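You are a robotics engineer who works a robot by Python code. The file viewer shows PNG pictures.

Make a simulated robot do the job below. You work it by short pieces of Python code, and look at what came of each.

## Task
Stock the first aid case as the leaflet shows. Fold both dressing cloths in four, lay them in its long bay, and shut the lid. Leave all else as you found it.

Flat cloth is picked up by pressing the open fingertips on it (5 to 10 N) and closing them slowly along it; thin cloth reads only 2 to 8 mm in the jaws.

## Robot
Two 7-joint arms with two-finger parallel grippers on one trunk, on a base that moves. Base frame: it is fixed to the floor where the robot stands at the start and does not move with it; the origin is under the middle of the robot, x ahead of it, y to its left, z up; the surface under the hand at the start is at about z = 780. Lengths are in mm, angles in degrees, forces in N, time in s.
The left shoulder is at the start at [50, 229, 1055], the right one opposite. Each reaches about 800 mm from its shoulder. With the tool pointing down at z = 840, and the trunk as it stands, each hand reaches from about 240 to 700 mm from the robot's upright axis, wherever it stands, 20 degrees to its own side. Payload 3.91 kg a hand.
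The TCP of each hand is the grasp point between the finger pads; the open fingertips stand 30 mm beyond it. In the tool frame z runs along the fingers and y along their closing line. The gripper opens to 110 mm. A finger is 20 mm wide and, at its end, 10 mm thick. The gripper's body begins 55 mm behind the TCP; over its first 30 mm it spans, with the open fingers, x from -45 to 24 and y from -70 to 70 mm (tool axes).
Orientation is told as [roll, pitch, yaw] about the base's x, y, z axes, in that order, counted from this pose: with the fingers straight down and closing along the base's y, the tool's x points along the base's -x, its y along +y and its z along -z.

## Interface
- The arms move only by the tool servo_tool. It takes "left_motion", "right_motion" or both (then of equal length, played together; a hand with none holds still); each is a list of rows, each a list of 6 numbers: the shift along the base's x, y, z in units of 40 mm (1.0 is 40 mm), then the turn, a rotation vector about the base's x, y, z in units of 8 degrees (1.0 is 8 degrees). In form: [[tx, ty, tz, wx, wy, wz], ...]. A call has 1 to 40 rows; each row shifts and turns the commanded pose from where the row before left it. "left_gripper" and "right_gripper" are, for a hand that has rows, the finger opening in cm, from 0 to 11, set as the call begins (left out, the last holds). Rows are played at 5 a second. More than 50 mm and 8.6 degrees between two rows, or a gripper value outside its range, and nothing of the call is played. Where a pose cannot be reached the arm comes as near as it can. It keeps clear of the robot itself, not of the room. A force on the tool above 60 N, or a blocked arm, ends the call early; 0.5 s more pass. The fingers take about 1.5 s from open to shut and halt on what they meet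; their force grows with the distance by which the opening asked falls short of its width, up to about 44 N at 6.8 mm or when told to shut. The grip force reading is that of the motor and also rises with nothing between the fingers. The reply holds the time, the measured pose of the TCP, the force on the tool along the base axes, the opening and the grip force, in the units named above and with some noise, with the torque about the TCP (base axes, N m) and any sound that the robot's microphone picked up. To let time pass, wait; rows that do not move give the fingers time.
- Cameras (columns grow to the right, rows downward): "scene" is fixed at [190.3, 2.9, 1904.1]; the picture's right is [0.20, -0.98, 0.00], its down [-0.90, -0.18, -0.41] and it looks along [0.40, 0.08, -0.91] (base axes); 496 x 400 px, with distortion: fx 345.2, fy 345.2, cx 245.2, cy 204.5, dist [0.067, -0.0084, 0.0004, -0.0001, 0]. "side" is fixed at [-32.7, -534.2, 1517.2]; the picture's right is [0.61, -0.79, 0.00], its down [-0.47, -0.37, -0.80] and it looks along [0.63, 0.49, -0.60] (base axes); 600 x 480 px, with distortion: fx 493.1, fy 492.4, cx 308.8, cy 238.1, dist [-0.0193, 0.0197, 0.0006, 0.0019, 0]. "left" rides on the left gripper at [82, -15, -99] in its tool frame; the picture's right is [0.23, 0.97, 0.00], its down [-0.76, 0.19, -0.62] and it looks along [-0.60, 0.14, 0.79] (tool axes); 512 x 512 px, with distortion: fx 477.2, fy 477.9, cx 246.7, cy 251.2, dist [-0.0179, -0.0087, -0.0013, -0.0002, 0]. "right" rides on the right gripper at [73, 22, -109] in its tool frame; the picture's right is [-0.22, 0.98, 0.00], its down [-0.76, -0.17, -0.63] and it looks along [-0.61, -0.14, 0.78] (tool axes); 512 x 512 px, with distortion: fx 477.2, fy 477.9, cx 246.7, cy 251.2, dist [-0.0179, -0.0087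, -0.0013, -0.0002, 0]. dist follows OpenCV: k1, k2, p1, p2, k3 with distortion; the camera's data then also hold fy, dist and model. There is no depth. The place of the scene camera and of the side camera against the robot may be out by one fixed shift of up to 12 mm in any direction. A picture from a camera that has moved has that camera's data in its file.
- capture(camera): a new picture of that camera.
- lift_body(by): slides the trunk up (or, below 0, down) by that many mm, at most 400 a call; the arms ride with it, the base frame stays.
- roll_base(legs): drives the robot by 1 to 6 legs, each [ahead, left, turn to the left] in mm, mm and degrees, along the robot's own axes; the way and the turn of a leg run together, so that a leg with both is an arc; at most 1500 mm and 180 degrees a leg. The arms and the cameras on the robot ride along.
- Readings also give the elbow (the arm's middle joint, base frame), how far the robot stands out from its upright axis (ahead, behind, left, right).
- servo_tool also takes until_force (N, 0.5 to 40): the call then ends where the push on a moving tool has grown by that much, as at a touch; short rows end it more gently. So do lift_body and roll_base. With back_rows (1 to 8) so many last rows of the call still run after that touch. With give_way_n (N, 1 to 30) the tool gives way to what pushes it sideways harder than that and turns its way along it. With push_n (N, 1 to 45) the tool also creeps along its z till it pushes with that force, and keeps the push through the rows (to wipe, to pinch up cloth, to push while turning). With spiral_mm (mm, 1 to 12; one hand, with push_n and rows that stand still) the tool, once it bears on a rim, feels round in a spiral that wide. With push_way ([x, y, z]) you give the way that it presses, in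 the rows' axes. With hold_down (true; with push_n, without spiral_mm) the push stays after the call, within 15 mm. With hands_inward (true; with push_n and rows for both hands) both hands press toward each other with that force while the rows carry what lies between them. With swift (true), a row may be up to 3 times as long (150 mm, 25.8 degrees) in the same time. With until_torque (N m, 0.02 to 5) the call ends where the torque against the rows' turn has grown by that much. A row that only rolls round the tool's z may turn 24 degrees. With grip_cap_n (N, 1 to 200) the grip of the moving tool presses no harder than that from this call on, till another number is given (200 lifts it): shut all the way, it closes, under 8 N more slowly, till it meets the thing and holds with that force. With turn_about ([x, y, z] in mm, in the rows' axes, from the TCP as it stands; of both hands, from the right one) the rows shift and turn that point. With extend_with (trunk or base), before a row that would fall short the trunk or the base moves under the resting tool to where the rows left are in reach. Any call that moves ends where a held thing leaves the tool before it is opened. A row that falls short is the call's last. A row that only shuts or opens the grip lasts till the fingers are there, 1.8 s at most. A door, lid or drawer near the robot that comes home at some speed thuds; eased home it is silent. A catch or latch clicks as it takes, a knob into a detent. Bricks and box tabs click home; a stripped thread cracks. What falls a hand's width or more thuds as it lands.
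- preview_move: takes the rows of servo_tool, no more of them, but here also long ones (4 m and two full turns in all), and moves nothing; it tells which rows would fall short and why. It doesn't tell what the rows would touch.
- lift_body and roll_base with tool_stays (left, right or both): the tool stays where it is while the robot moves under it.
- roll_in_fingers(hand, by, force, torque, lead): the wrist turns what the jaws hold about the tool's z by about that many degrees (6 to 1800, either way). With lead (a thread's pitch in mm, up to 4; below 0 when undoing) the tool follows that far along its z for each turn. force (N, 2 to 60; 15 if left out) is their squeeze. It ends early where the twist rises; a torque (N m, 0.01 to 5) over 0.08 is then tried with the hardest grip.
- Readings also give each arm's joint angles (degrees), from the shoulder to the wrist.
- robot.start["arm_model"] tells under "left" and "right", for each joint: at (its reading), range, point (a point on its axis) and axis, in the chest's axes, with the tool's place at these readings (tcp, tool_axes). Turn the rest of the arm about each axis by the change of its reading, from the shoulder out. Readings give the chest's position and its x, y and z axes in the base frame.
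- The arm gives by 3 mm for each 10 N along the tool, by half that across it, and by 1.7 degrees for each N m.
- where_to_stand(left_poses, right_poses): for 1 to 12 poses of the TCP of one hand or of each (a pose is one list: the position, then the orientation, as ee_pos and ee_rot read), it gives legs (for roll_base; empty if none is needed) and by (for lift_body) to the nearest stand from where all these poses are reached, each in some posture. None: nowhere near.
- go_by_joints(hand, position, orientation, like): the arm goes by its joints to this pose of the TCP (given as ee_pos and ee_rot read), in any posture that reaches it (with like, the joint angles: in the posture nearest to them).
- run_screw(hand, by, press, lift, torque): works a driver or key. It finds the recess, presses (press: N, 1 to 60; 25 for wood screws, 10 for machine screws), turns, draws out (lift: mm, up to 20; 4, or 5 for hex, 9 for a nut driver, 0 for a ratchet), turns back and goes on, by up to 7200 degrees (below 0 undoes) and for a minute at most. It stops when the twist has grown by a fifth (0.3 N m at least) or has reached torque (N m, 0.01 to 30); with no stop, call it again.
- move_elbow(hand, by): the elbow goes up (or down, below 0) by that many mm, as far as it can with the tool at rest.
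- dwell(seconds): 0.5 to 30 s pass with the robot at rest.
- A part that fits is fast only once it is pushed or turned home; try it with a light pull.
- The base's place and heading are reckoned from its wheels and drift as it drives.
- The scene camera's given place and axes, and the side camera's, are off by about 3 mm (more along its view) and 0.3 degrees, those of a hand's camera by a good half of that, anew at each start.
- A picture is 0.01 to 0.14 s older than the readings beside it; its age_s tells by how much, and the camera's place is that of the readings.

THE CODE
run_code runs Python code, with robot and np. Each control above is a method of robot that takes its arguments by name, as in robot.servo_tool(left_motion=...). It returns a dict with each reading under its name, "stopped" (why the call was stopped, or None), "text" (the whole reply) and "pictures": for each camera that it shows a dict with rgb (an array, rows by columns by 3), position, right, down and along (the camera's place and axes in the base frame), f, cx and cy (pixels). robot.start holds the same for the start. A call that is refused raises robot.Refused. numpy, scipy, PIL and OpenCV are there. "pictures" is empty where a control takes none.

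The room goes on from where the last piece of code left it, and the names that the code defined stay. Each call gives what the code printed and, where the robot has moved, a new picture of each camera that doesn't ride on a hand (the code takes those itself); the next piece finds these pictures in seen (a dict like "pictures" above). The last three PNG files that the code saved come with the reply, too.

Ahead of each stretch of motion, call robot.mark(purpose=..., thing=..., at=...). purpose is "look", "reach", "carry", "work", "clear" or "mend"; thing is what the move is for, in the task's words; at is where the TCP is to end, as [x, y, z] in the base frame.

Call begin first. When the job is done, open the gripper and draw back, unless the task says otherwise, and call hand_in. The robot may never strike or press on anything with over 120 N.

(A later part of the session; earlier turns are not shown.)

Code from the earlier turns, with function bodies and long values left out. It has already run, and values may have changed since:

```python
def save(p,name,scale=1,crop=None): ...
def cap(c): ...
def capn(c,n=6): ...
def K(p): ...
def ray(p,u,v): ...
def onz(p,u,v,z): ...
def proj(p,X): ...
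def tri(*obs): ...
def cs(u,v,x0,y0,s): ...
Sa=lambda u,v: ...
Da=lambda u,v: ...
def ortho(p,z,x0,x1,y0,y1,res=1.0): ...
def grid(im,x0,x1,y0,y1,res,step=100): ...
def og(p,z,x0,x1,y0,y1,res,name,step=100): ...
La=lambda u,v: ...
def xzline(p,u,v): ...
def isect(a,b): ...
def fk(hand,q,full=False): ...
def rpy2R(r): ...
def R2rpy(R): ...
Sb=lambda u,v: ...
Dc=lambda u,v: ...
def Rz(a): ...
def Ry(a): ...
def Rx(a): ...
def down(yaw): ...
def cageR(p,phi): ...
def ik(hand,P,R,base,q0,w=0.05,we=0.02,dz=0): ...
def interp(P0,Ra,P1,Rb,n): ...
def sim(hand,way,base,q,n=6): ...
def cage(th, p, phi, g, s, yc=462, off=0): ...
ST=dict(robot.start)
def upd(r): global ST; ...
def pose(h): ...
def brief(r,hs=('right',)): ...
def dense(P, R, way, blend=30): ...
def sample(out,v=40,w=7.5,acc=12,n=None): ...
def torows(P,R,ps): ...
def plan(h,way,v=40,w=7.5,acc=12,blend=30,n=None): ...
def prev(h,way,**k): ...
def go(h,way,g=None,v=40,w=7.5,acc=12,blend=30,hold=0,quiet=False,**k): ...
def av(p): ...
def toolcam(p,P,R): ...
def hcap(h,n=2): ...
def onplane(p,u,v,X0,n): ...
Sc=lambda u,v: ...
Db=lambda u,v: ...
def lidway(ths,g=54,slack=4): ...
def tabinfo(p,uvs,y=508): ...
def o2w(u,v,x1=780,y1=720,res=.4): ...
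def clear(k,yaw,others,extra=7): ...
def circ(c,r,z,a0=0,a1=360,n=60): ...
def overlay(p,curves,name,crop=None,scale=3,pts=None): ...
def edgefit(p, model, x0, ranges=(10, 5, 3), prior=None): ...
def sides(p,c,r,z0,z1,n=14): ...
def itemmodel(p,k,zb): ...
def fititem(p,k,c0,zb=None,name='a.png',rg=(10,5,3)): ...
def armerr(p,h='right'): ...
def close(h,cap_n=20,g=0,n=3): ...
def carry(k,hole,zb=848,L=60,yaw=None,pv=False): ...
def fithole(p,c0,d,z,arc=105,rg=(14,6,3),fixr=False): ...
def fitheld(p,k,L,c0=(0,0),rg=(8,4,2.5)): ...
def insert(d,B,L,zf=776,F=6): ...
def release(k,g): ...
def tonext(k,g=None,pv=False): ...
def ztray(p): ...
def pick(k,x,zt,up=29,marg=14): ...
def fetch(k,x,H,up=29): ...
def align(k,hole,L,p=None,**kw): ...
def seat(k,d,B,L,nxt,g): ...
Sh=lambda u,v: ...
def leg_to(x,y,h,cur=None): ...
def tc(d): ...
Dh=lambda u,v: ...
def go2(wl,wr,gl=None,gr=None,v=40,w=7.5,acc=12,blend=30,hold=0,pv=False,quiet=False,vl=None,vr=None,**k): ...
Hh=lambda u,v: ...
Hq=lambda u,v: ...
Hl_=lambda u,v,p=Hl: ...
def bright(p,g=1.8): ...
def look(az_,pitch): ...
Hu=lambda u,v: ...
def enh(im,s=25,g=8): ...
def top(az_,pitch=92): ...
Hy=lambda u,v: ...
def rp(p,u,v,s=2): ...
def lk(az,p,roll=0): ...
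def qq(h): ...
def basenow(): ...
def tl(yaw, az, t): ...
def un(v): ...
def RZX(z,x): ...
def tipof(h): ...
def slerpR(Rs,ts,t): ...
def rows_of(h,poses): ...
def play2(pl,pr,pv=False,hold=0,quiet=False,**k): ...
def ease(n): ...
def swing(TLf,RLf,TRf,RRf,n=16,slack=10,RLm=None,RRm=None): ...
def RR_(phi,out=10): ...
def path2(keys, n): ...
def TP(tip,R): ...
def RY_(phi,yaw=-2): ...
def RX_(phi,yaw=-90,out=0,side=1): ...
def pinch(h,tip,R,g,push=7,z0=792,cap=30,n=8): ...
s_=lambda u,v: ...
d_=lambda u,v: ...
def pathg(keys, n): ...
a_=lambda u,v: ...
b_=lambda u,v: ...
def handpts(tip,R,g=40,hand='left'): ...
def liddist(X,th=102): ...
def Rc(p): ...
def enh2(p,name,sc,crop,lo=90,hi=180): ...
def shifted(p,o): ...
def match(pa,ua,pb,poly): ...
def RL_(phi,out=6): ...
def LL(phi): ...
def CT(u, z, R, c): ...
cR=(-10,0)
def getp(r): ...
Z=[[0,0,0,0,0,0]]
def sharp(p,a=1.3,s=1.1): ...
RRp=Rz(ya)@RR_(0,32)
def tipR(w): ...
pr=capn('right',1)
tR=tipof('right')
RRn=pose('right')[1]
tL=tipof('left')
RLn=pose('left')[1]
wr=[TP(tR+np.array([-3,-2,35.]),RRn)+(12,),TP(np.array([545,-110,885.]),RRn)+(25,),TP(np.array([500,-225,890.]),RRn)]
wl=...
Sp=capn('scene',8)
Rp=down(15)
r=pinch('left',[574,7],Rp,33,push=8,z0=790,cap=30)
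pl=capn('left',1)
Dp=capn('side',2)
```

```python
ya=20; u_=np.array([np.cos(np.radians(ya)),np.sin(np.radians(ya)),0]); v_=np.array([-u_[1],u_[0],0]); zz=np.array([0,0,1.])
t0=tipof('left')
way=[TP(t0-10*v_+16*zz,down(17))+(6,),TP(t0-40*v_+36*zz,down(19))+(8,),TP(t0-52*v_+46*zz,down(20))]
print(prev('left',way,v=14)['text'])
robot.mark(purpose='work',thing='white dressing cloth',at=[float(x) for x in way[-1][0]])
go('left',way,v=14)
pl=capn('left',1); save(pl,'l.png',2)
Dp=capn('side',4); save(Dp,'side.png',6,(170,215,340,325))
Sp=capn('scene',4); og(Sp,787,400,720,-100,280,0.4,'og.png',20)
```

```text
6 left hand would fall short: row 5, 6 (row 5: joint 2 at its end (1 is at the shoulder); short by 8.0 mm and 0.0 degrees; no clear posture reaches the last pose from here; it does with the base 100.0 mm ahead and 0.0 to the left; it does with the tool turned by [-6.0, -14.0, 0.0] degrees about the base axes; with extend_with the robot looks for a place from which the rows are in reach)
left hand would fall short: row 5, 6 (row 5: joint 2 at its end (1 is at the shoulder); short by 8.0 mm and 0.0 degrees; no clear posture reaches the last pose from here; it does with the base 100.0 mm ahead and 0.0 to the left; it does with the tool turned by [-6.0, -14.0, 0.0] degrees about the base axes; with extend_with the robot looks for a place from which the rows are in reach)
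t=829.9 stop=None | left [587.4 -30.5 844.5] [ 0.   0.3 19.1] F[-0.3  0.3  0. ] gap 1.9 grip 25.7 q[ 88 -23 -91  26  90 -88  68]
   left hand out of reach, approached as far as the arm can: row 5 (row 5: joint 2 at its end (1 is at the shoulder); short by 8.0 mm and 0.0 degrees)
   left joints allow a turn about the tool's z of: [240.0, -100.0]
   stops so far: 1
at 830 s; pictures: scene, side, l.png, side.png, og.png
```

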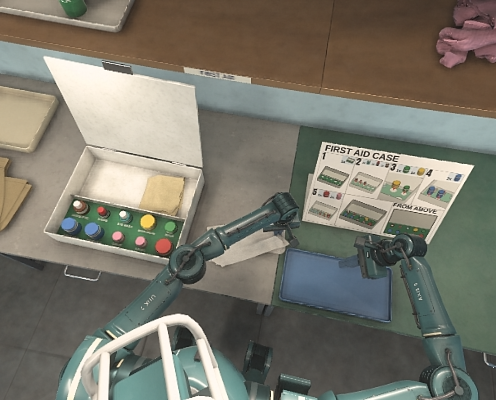

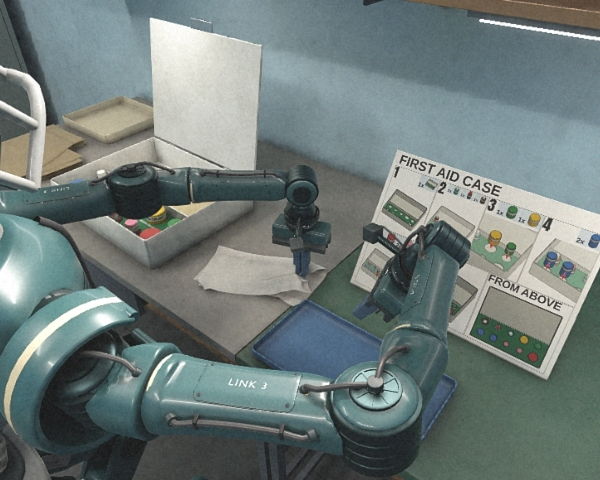

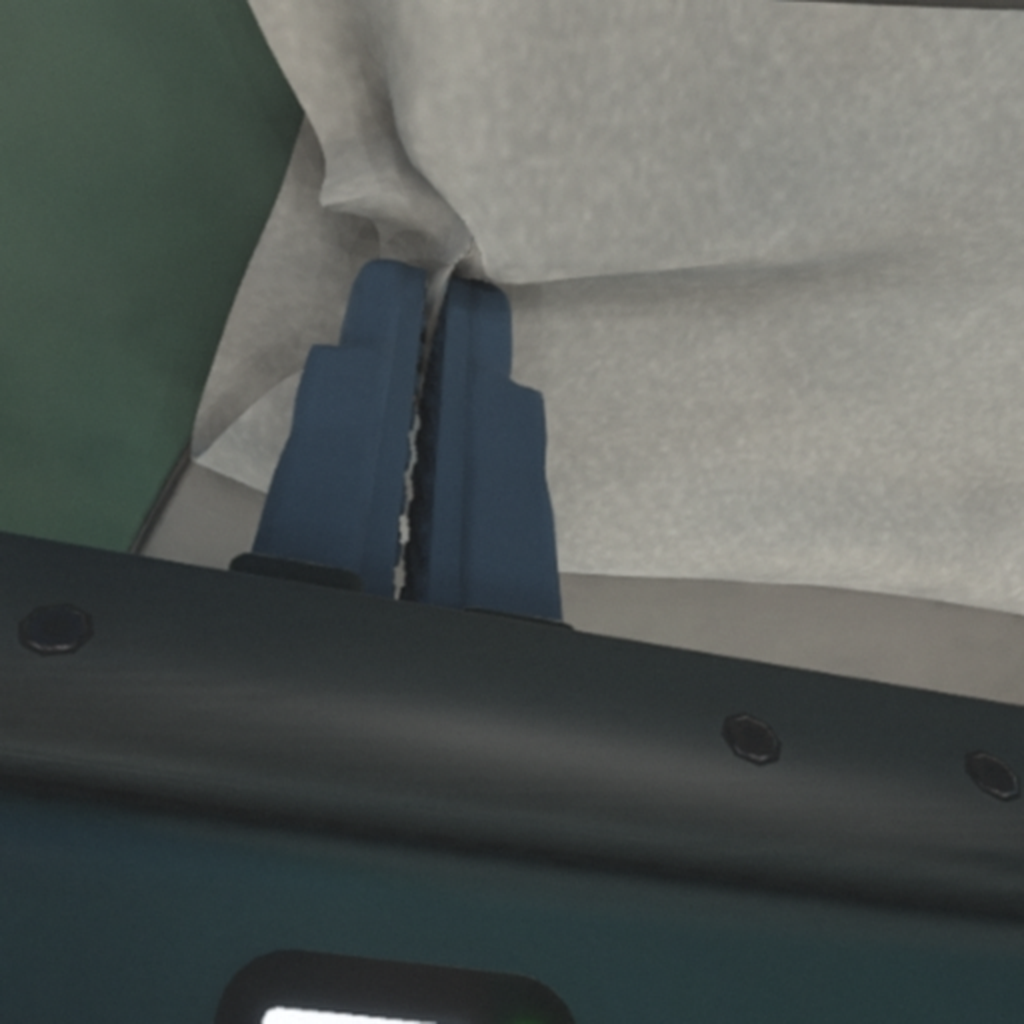

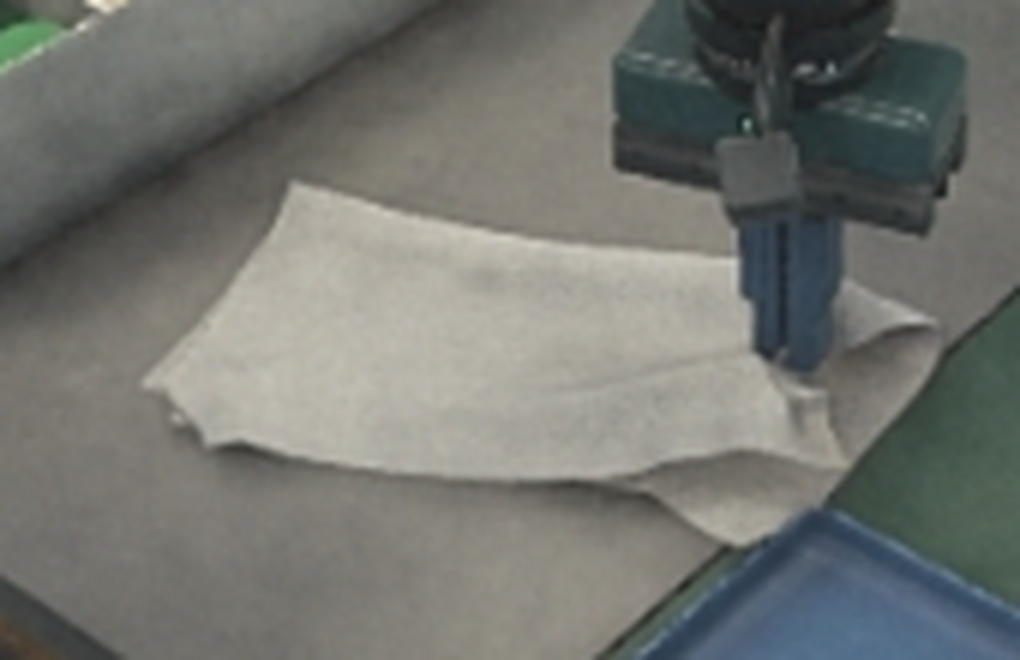

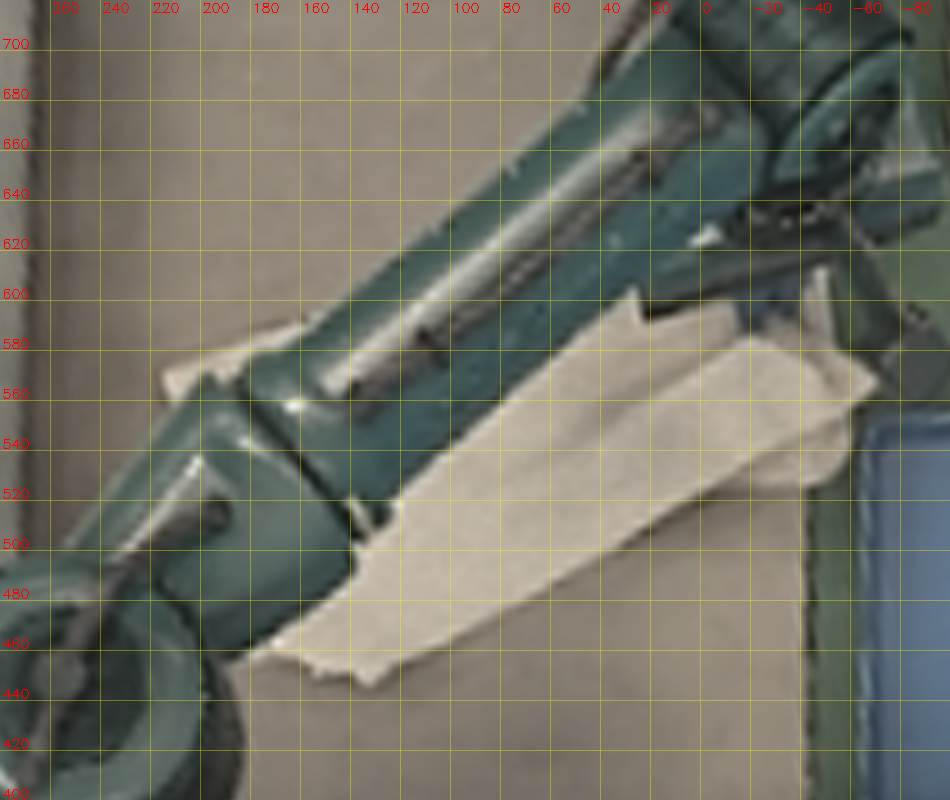

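```python
og(pl,781,480,700,-100,80,0.25,'ogl.png',20)
print(ST['left_force'],ST['left_torque'])
for x,y in ((592,-23),(588,-20)):
    way=[TP(np.array([x,y,784.]),RY_(1.5,10))]
    print(x,y,prev('left',way,v=10)['text'][:200])
```

```text
[-0.3, 0.3, 0.0] [-0.04, -0.03, -0.02]
4 every row is in reach
592 -23 every row is in reach
4 every row is in reach
588 -20 every row is in reach
at 830 s; pictures: scene, side, ogl.png
```

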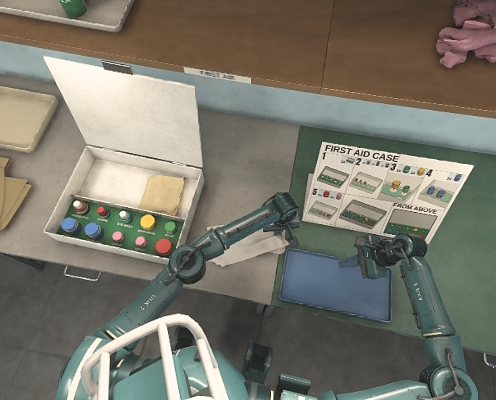

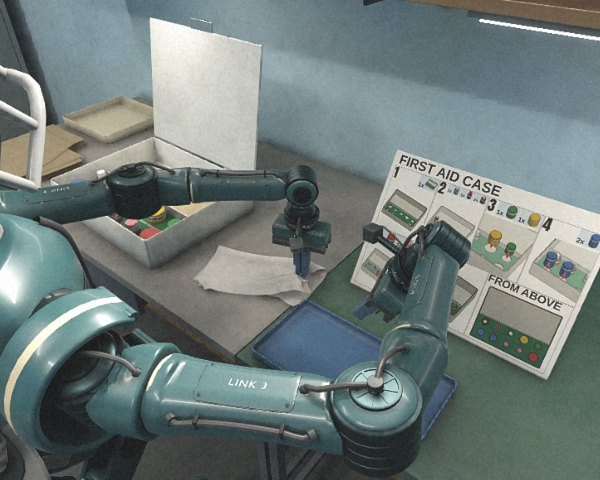

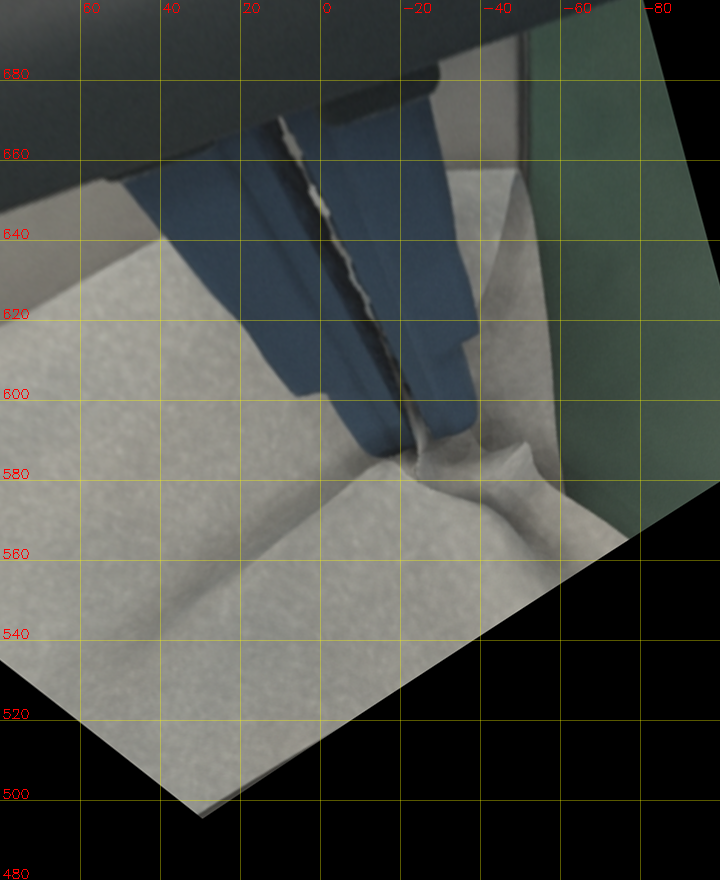

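```python
for x,y,ph in ((592,-28,1.5),(592,-31,1.5),(590,-31,3)):
    print(x,y,ph,prev('left',[TP(np.array([x,y,781.]),RY_(ph,9))],v=10)['text'][:160])
b=np.array([592,-28,781.])
way=[TP(b,RY_(1.5,9)),TP(b+np.array([0,-3,16.]),RY_(8,12))+(5,),TP(b+np.array([6,-25,40.]),RY_(18,18))]
print(prev('left',way,v=10)['text'][:200])
```

```text
4 every row is in reach
592 -28 1.5 every row is in reach
4 every row is in reach
592 -31 1.5 every row is in reach
4 every row is in reach
590 -31 3 every row is in reach
8 every row is in reach
every row is in reach
at 830 s; pictures: scene, side
```

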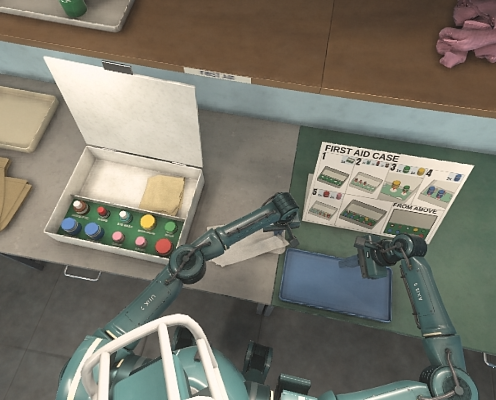

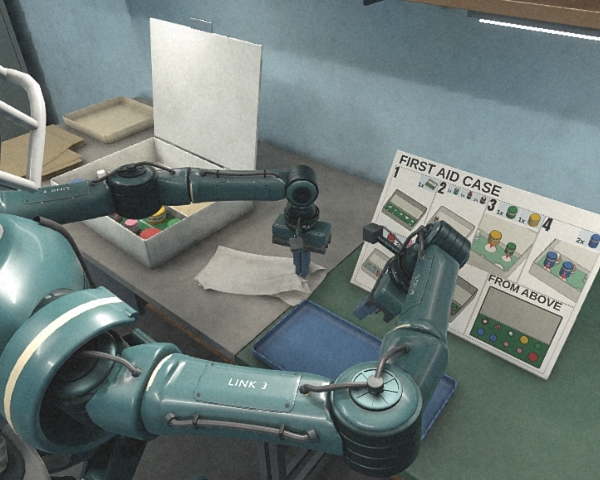

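```python
robot.mark(purpose='mend',thing='white dressing cloth',at=[594.,-22.,816.])
go('left',[TP(np.array([594,-21,785.5]),RY_(1.5,10))],v=10,quiet=True)
r=robot.servo_tool(left_motion=Z*4,left_gripper=4.6); upd(r)
print(tipof('left'),r['left_force'],r['left_torque'],r['left_finger_gap'])
pl=capn('left',1); save(pl,'l.png',2)
og(pl,782,480,700,-100,80,0.25,'ogl.png',20)
Dp=capn('side',4); save(Dp,'side.png',6,(170,215,340,325))
```

```text
[593.8 -21.1 785.2] [0.4, -0.2, 0.1] [0.03, 0.04, -0.01] 45.9
at 833 s; pictures: scene, side, l.png, ogl.png, side.png
```

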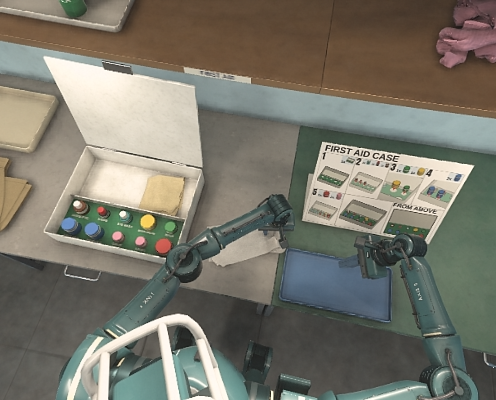

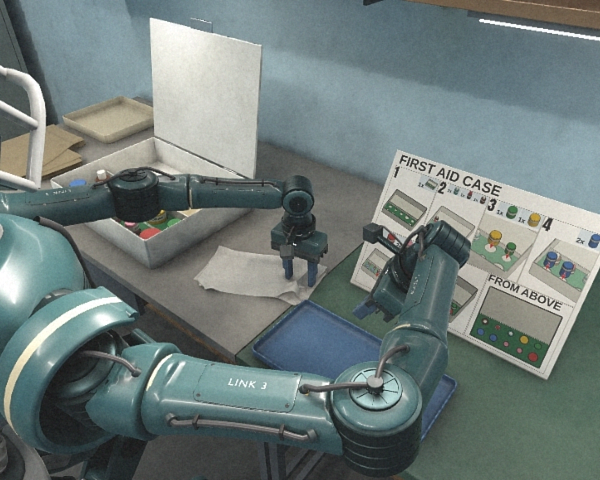

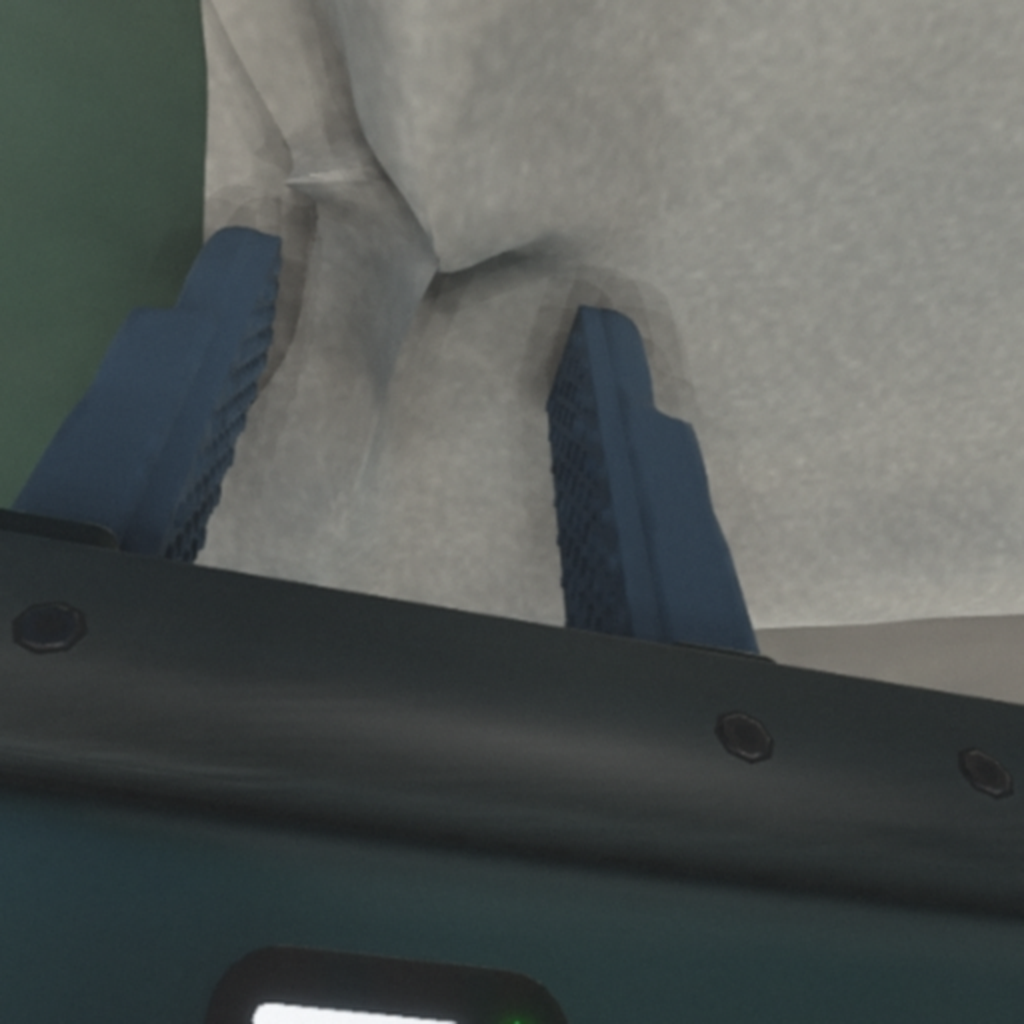

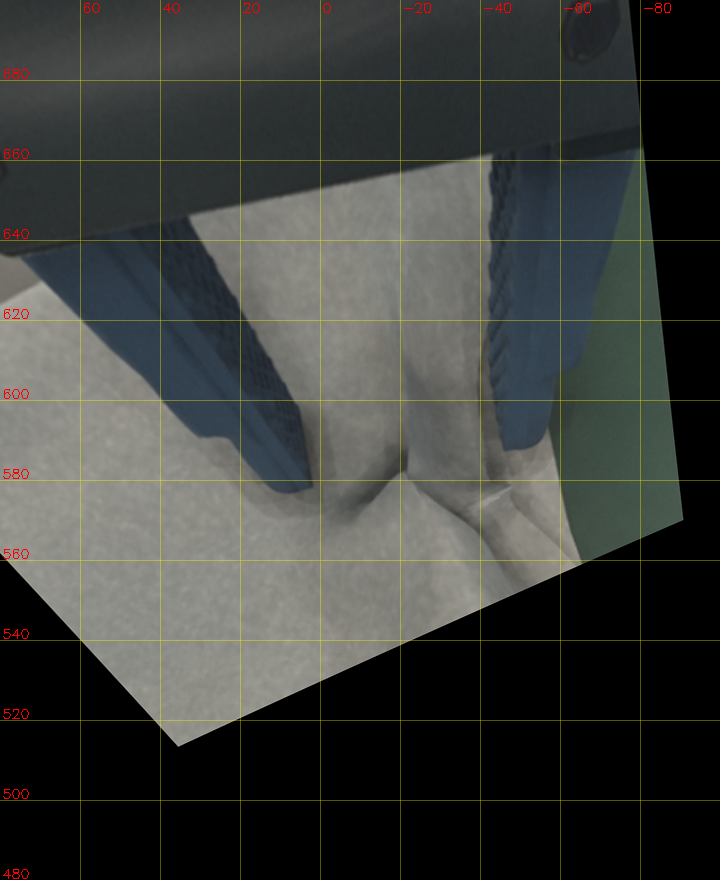

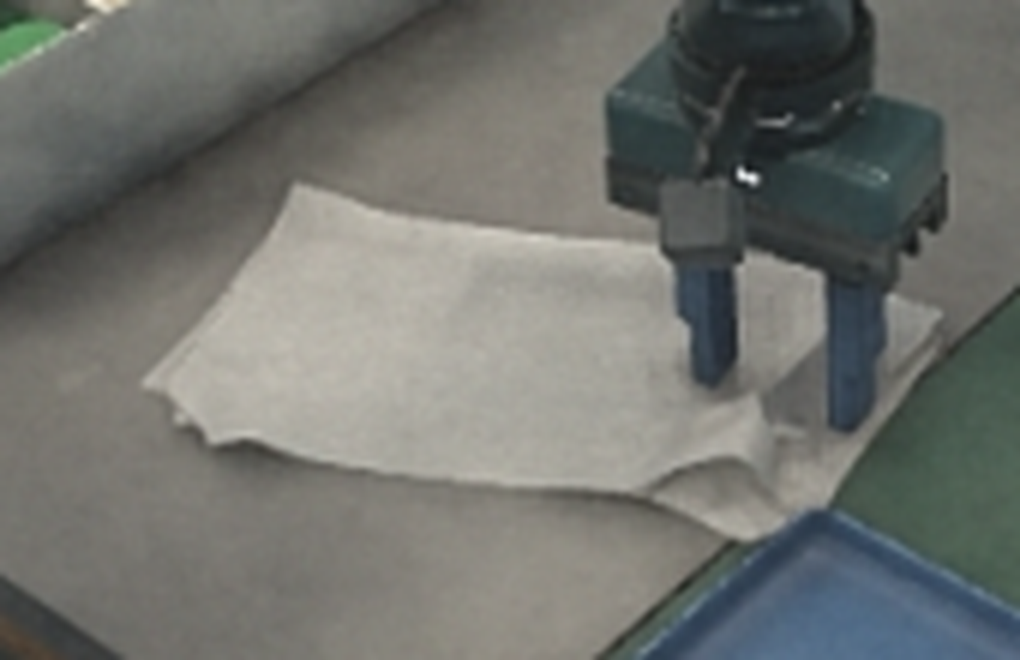

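```python
robot.mark(purpose='reach',thing='white dressing cloth',at=[594.,-20.,811.])
go('left',[TP(np.array([593,-19,782.5]),RY_(1.5,10))],v=6,quiet=True)
T0=np.array(ST['left_torque']); F0=np.array(ST['left_force'])
r=robot.servo_tool(left_motion=Z*5,push_n=9,push_way=[0,0,-1]); upd(r)
print(tipof('left'),r['left_ee_rot'],F0,T0,r['left_force'],r['left_torque'])
```

```text
[593.2 -18.6 781. ] [-1.3, -0.1, 9.9] [ 0.3 -0.1  0.2] [0. 0. 0.] [1.5, -0.6, 8.5] [0.27, 0.1, -0.04]
at 835 s; pictures: scene, side
```

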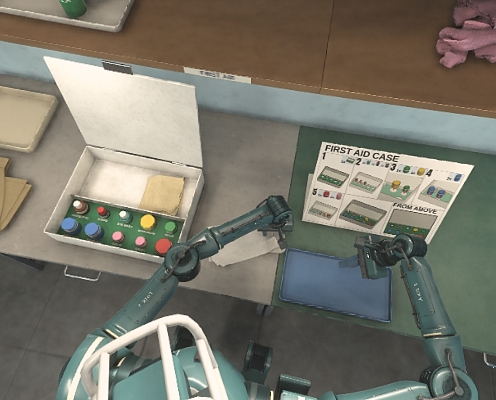

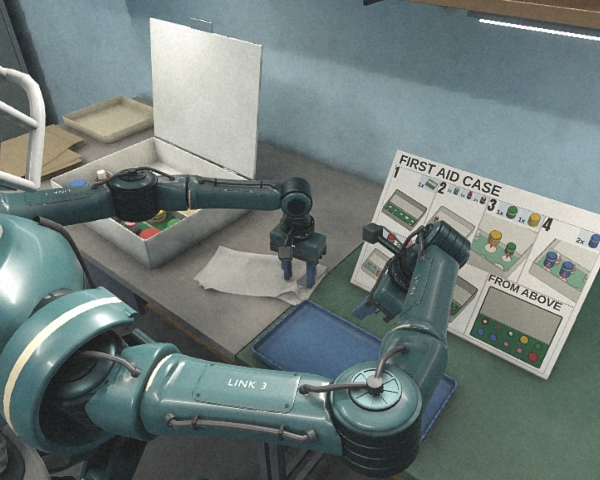

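```python
def lev(h,deg,axis,push=9,n=2):
    a=np.array(axis,float)*deg/8/n
    cpt=pose(h)[1]@np.array([0,0,30.])
    r=robot.servo_tool(**{h+'_motion':[[0,0,0,*map(float,a)]]*n+Z*3},push_n=push,push_way=[0,0,-1],turn_about=[float(x) for x in cpt]); upd(r)
    F=np.array(r[h+'_force']);T=np.array(r[h+'_torque'])
    print(tipof(h),r[h+'_ee_rot'],F,T,'cop',np.round([(-T[1]-0.03*F[0])/F[2]*1000,(T[0]-0.03*F[1])/F[2]*1000],0), r['stopped'])
    return r
ax=[np.cos(np.radians(10)),np.sin(np.radians(10)),0]
r=lev('left',1.2,ax)
```

```text
[593.3 -18.9 780.7] [-0.4, 0.0, 9.8] [-0.7  1.2  8.6] [ 0.   0.1 -0. ] cop [-3. -1.] None
at 836 s; pictures: scene, side
```

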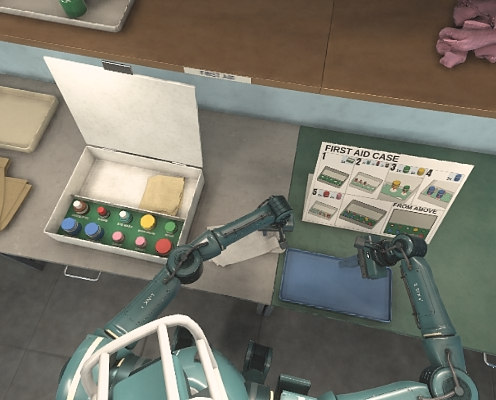

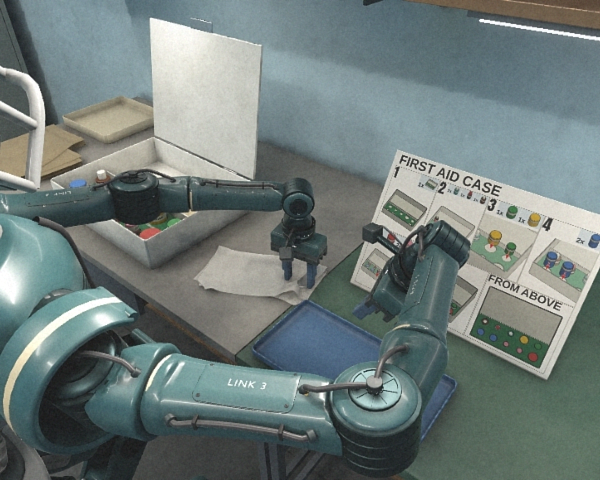

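```python
a=np.array(ax)*1.2/8/6; cpt=pose('left')[1]@np.array([0,0,30.])
r=robot.servo_tool(left_motion=[[0,0,0,*map(float,a)]]*6+Z*3,left_gripper=0,grip_cap_n=7.5,push_n=9,push_way=[0,0,-1],turn_about=[float(x) for x in cpt]); upd(r)
print(r['left_finger_gap'],r['left_grip_force'],r['left_force'],r['left_torque'])
r=robot.servo_tool(left_motion=Z*2,left_gripper=0,grip_cap_n=30); upd(r)
print(r['left_finger_gap'],r['left_grip_force'],tipof('left'))
pl=capn('left',1); save(pl,'l.png',2)
Dp=capn('side',4); save(Dp,'side.png',6,(170,215,340,325))
```

```text
3.8 5.6 [1.7, -1.4, 10.5] [-0.07, 0.06, 0.01]
2.9 27.1 [593.4 -19.  780.3]
at 840 s; pictures: scene, side, l.png, side.png
```

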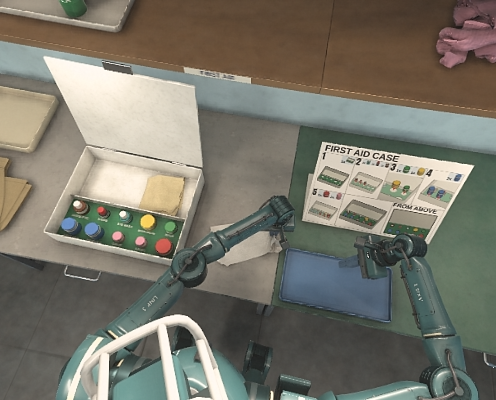

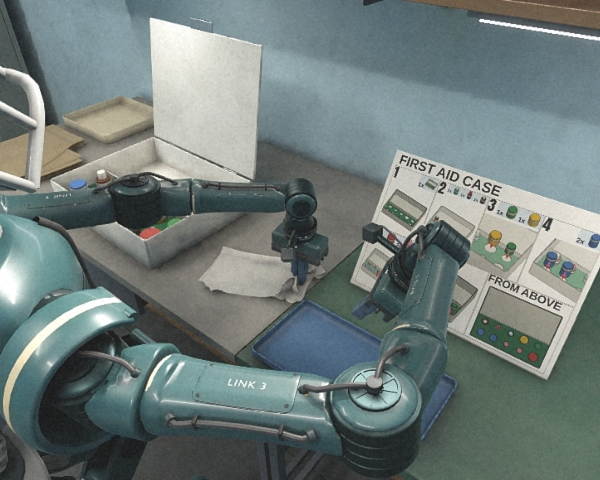

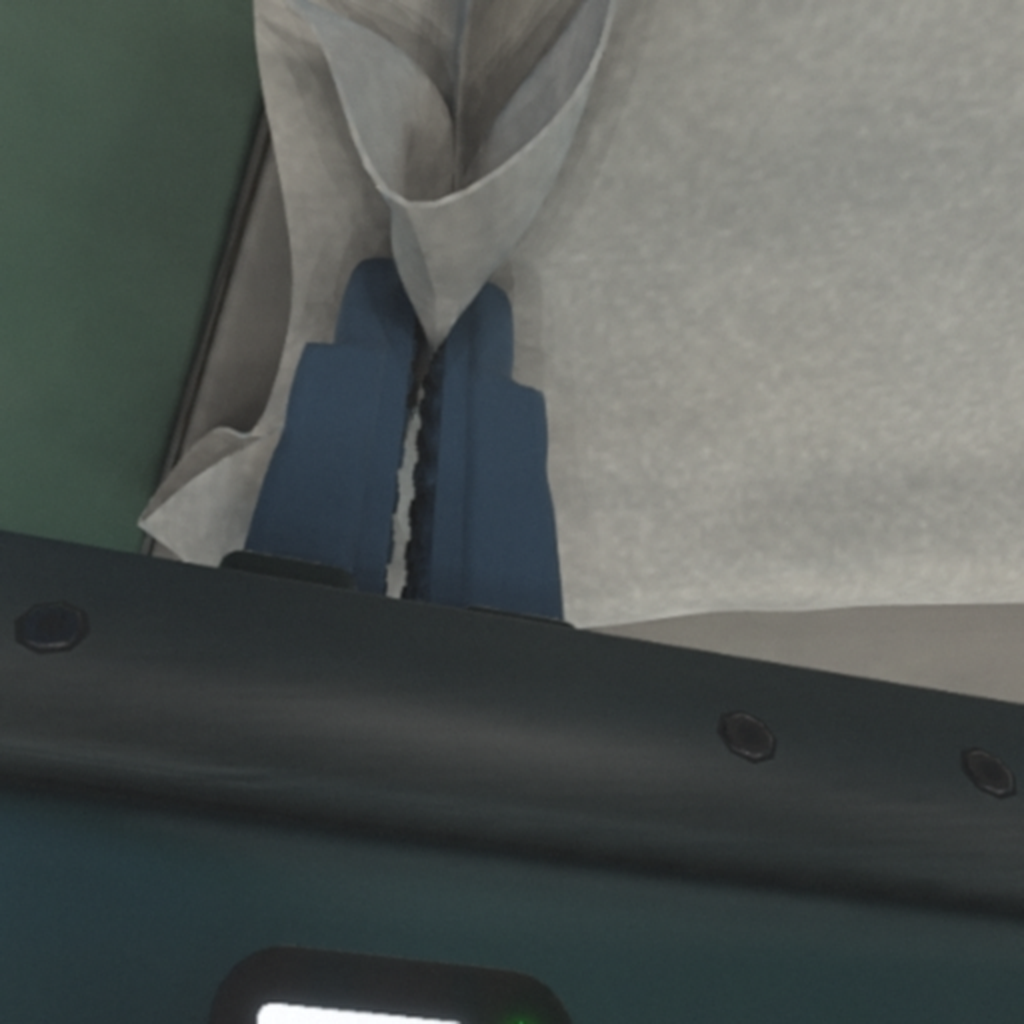

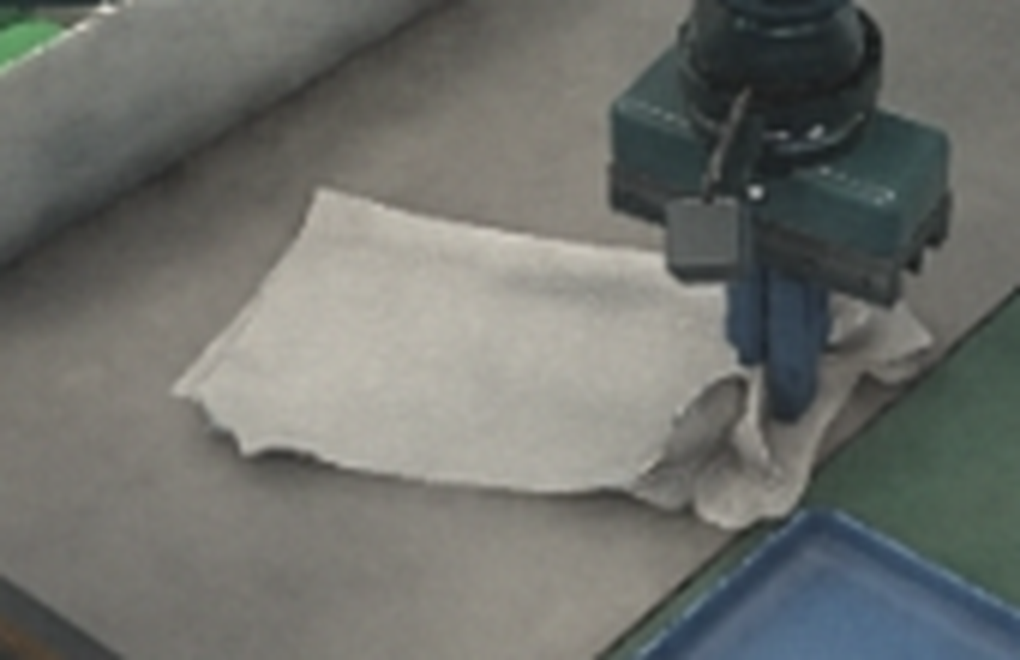

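```python
t0=tipof('left')
way=[TP(t0+14*zz-1*v_,RY_(5,12))+(5,),TP(t0+45*zz-7*v_,RY_(14,18))]
pv=prev('left',way,v=12)
if 'every row' in pv['text']:
    robot.mark(purpose='work',thing='white dressing cloth',at=[float(x) for x in way[-1][0]])
    go('left',way,v=12)
pl=capn('left',1); save(pl,'l.png',2)
Dp=capn('side',4); save(Dp,'side.png',6,(170,215,340,325))
Sp=capn('scene',4); og(Dp,787,400,720,-100,280,0.4,'ogd.png',20)
```

```text
5 every row is in reach
t=841.2 stop=None | left [595.8 -18.5 849.9] [-13.3   4.7  17.6] F[0.3 0.1 0.1] gap 2.9 grip 26.8 q[ 85  -9 -84  45  90 -80  71]
   left joints allow a turn about the tool's z of: [240.0, -100.0]
   stops so far: 1
at 841 s; pictures: scene, side, l.png, side.png, ogd.png
```

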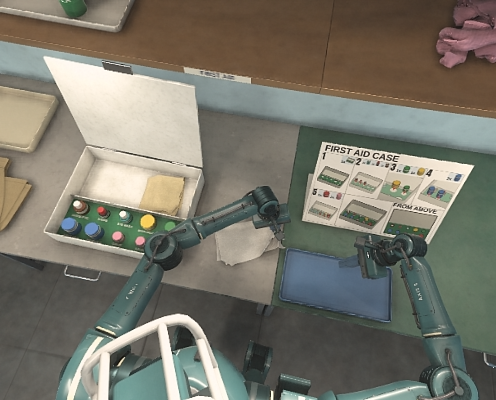

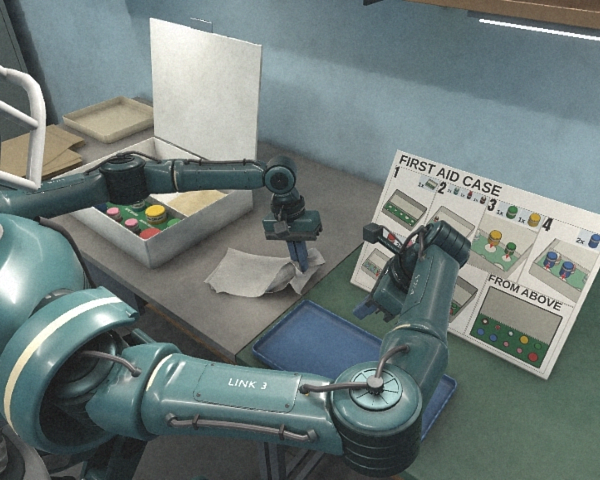

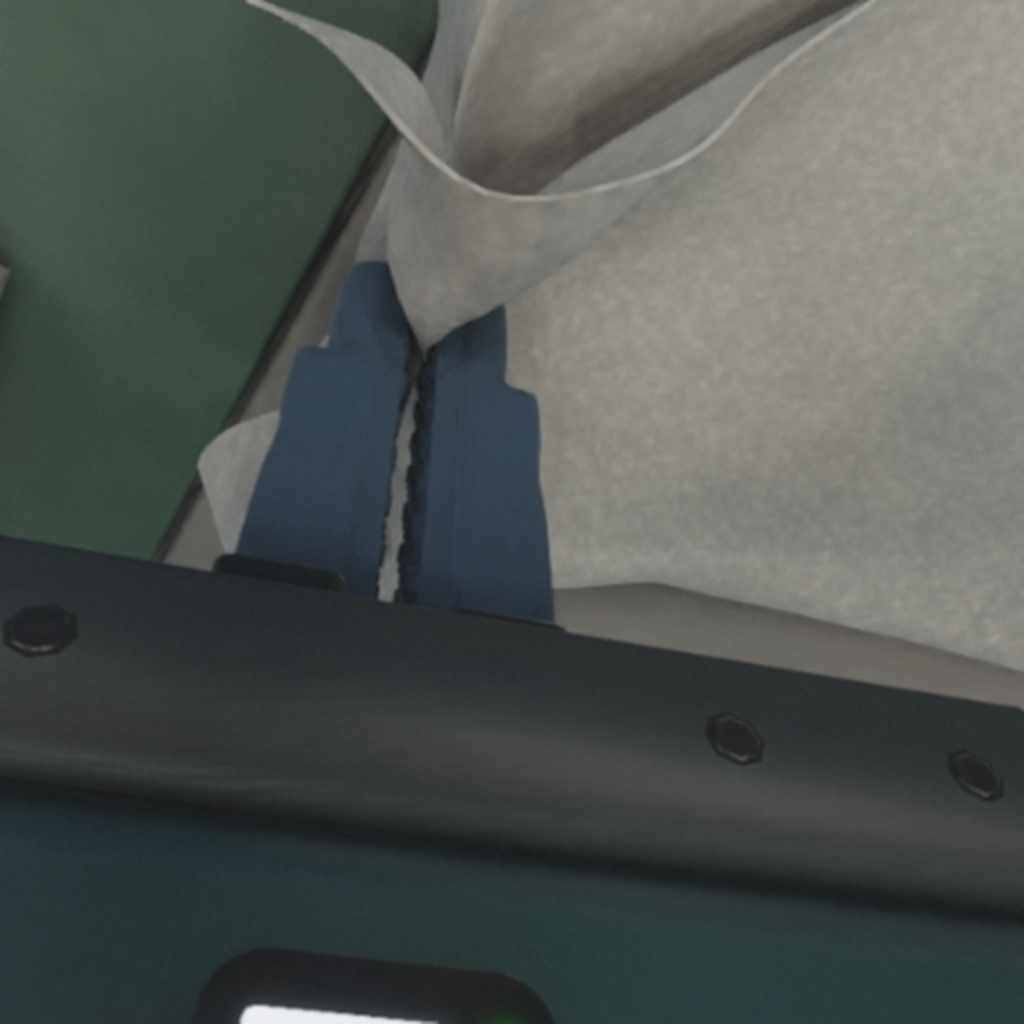

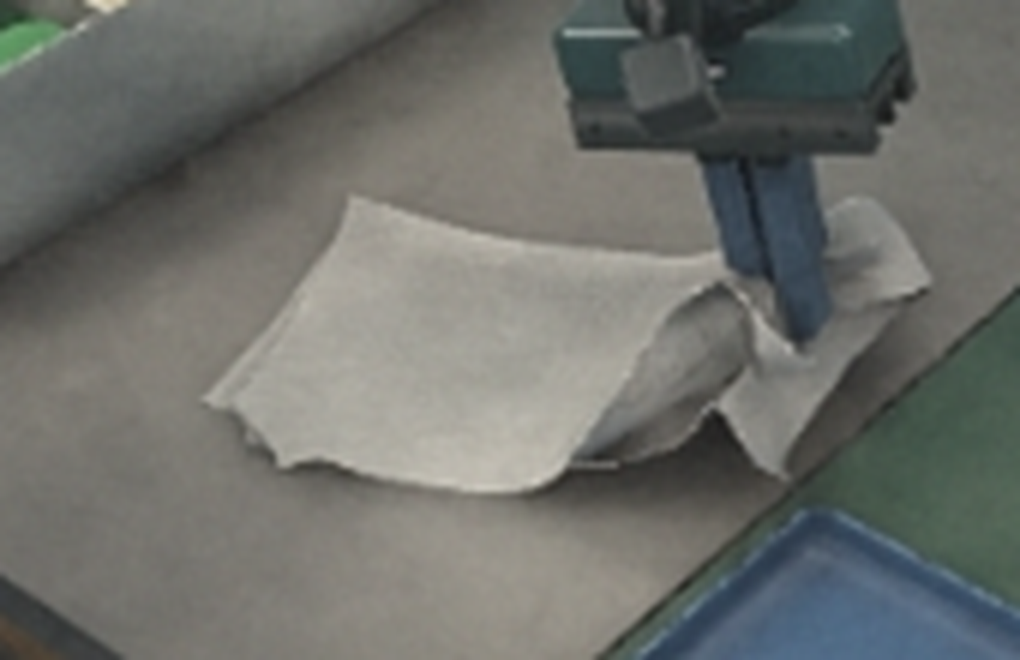

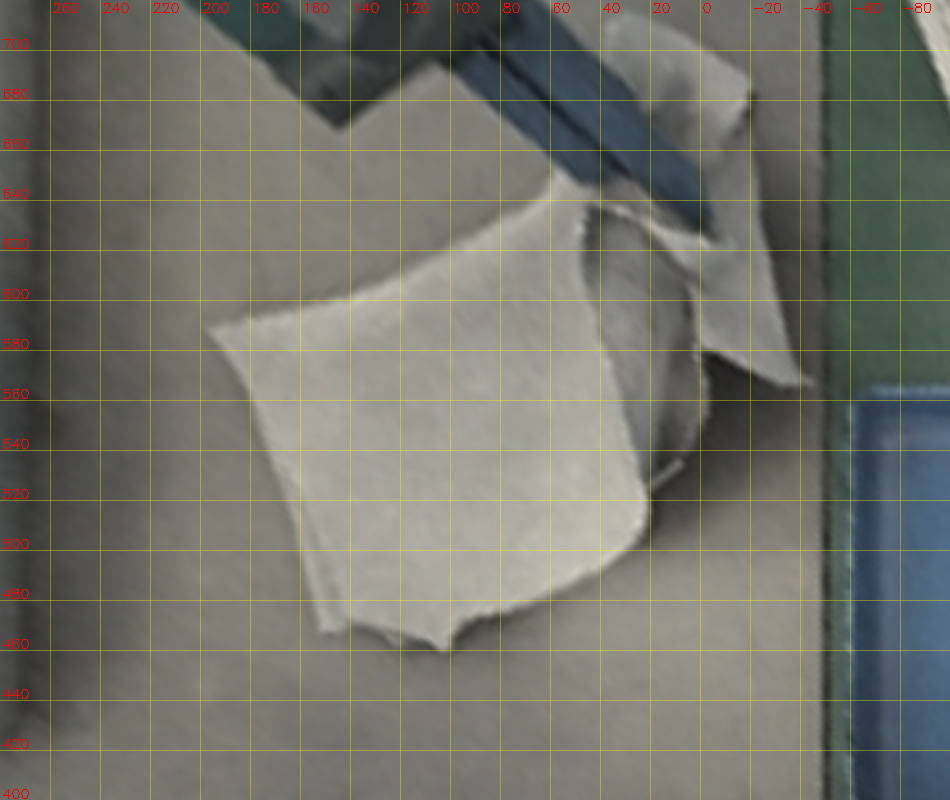

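```python
L0=np.array([525,172,782.])
def AP(v,h,ph,u=0,yaw=20): return TP(L0+v*v_+u*u_+h*zz,RY_(ph,yaw))
way=[AP(-186,64,18)+(8,),AP(-140,80,24)+(10,),AP(-108,72,28)+(8,),AP(-88,57,31)]
pv=prev('left',way,v=12)
print(liddist(handpts(L0-57*v_+18*zz,RY_(35,20),30,'left')))
if 'every row' in pv['text']:
    robot.mark(purpose='work',thing='white dressing cloth',at=[float(x) for x in AP(-57,18,35)[0]])
    go('left',way,v=12)
pl=capn('left',1); save(pl,'l.png',2)
Dp=capn('side',4); save(Dp,'side.png',6,(170,205,340,315))
og(Dp,787,400,720,-100,280,0.4,'ogd.png',20)
```

```text
14 every row is in reach
(172, 0, 785)
t=844.5 stop=None | left [555.2 105.  864.6] [-29.4  10.   17.3] F[ 1.   0.5 -0.3] gap 2.9 grip 26.8 q[ 76  26 -76  87  94 -71  76]
   left joints allow a turn about the tool's z of: [240.0, -90.0]
   stops so far: 1
at 845 s; pictures: scene, side, l.png, side.png, ogd.png
```

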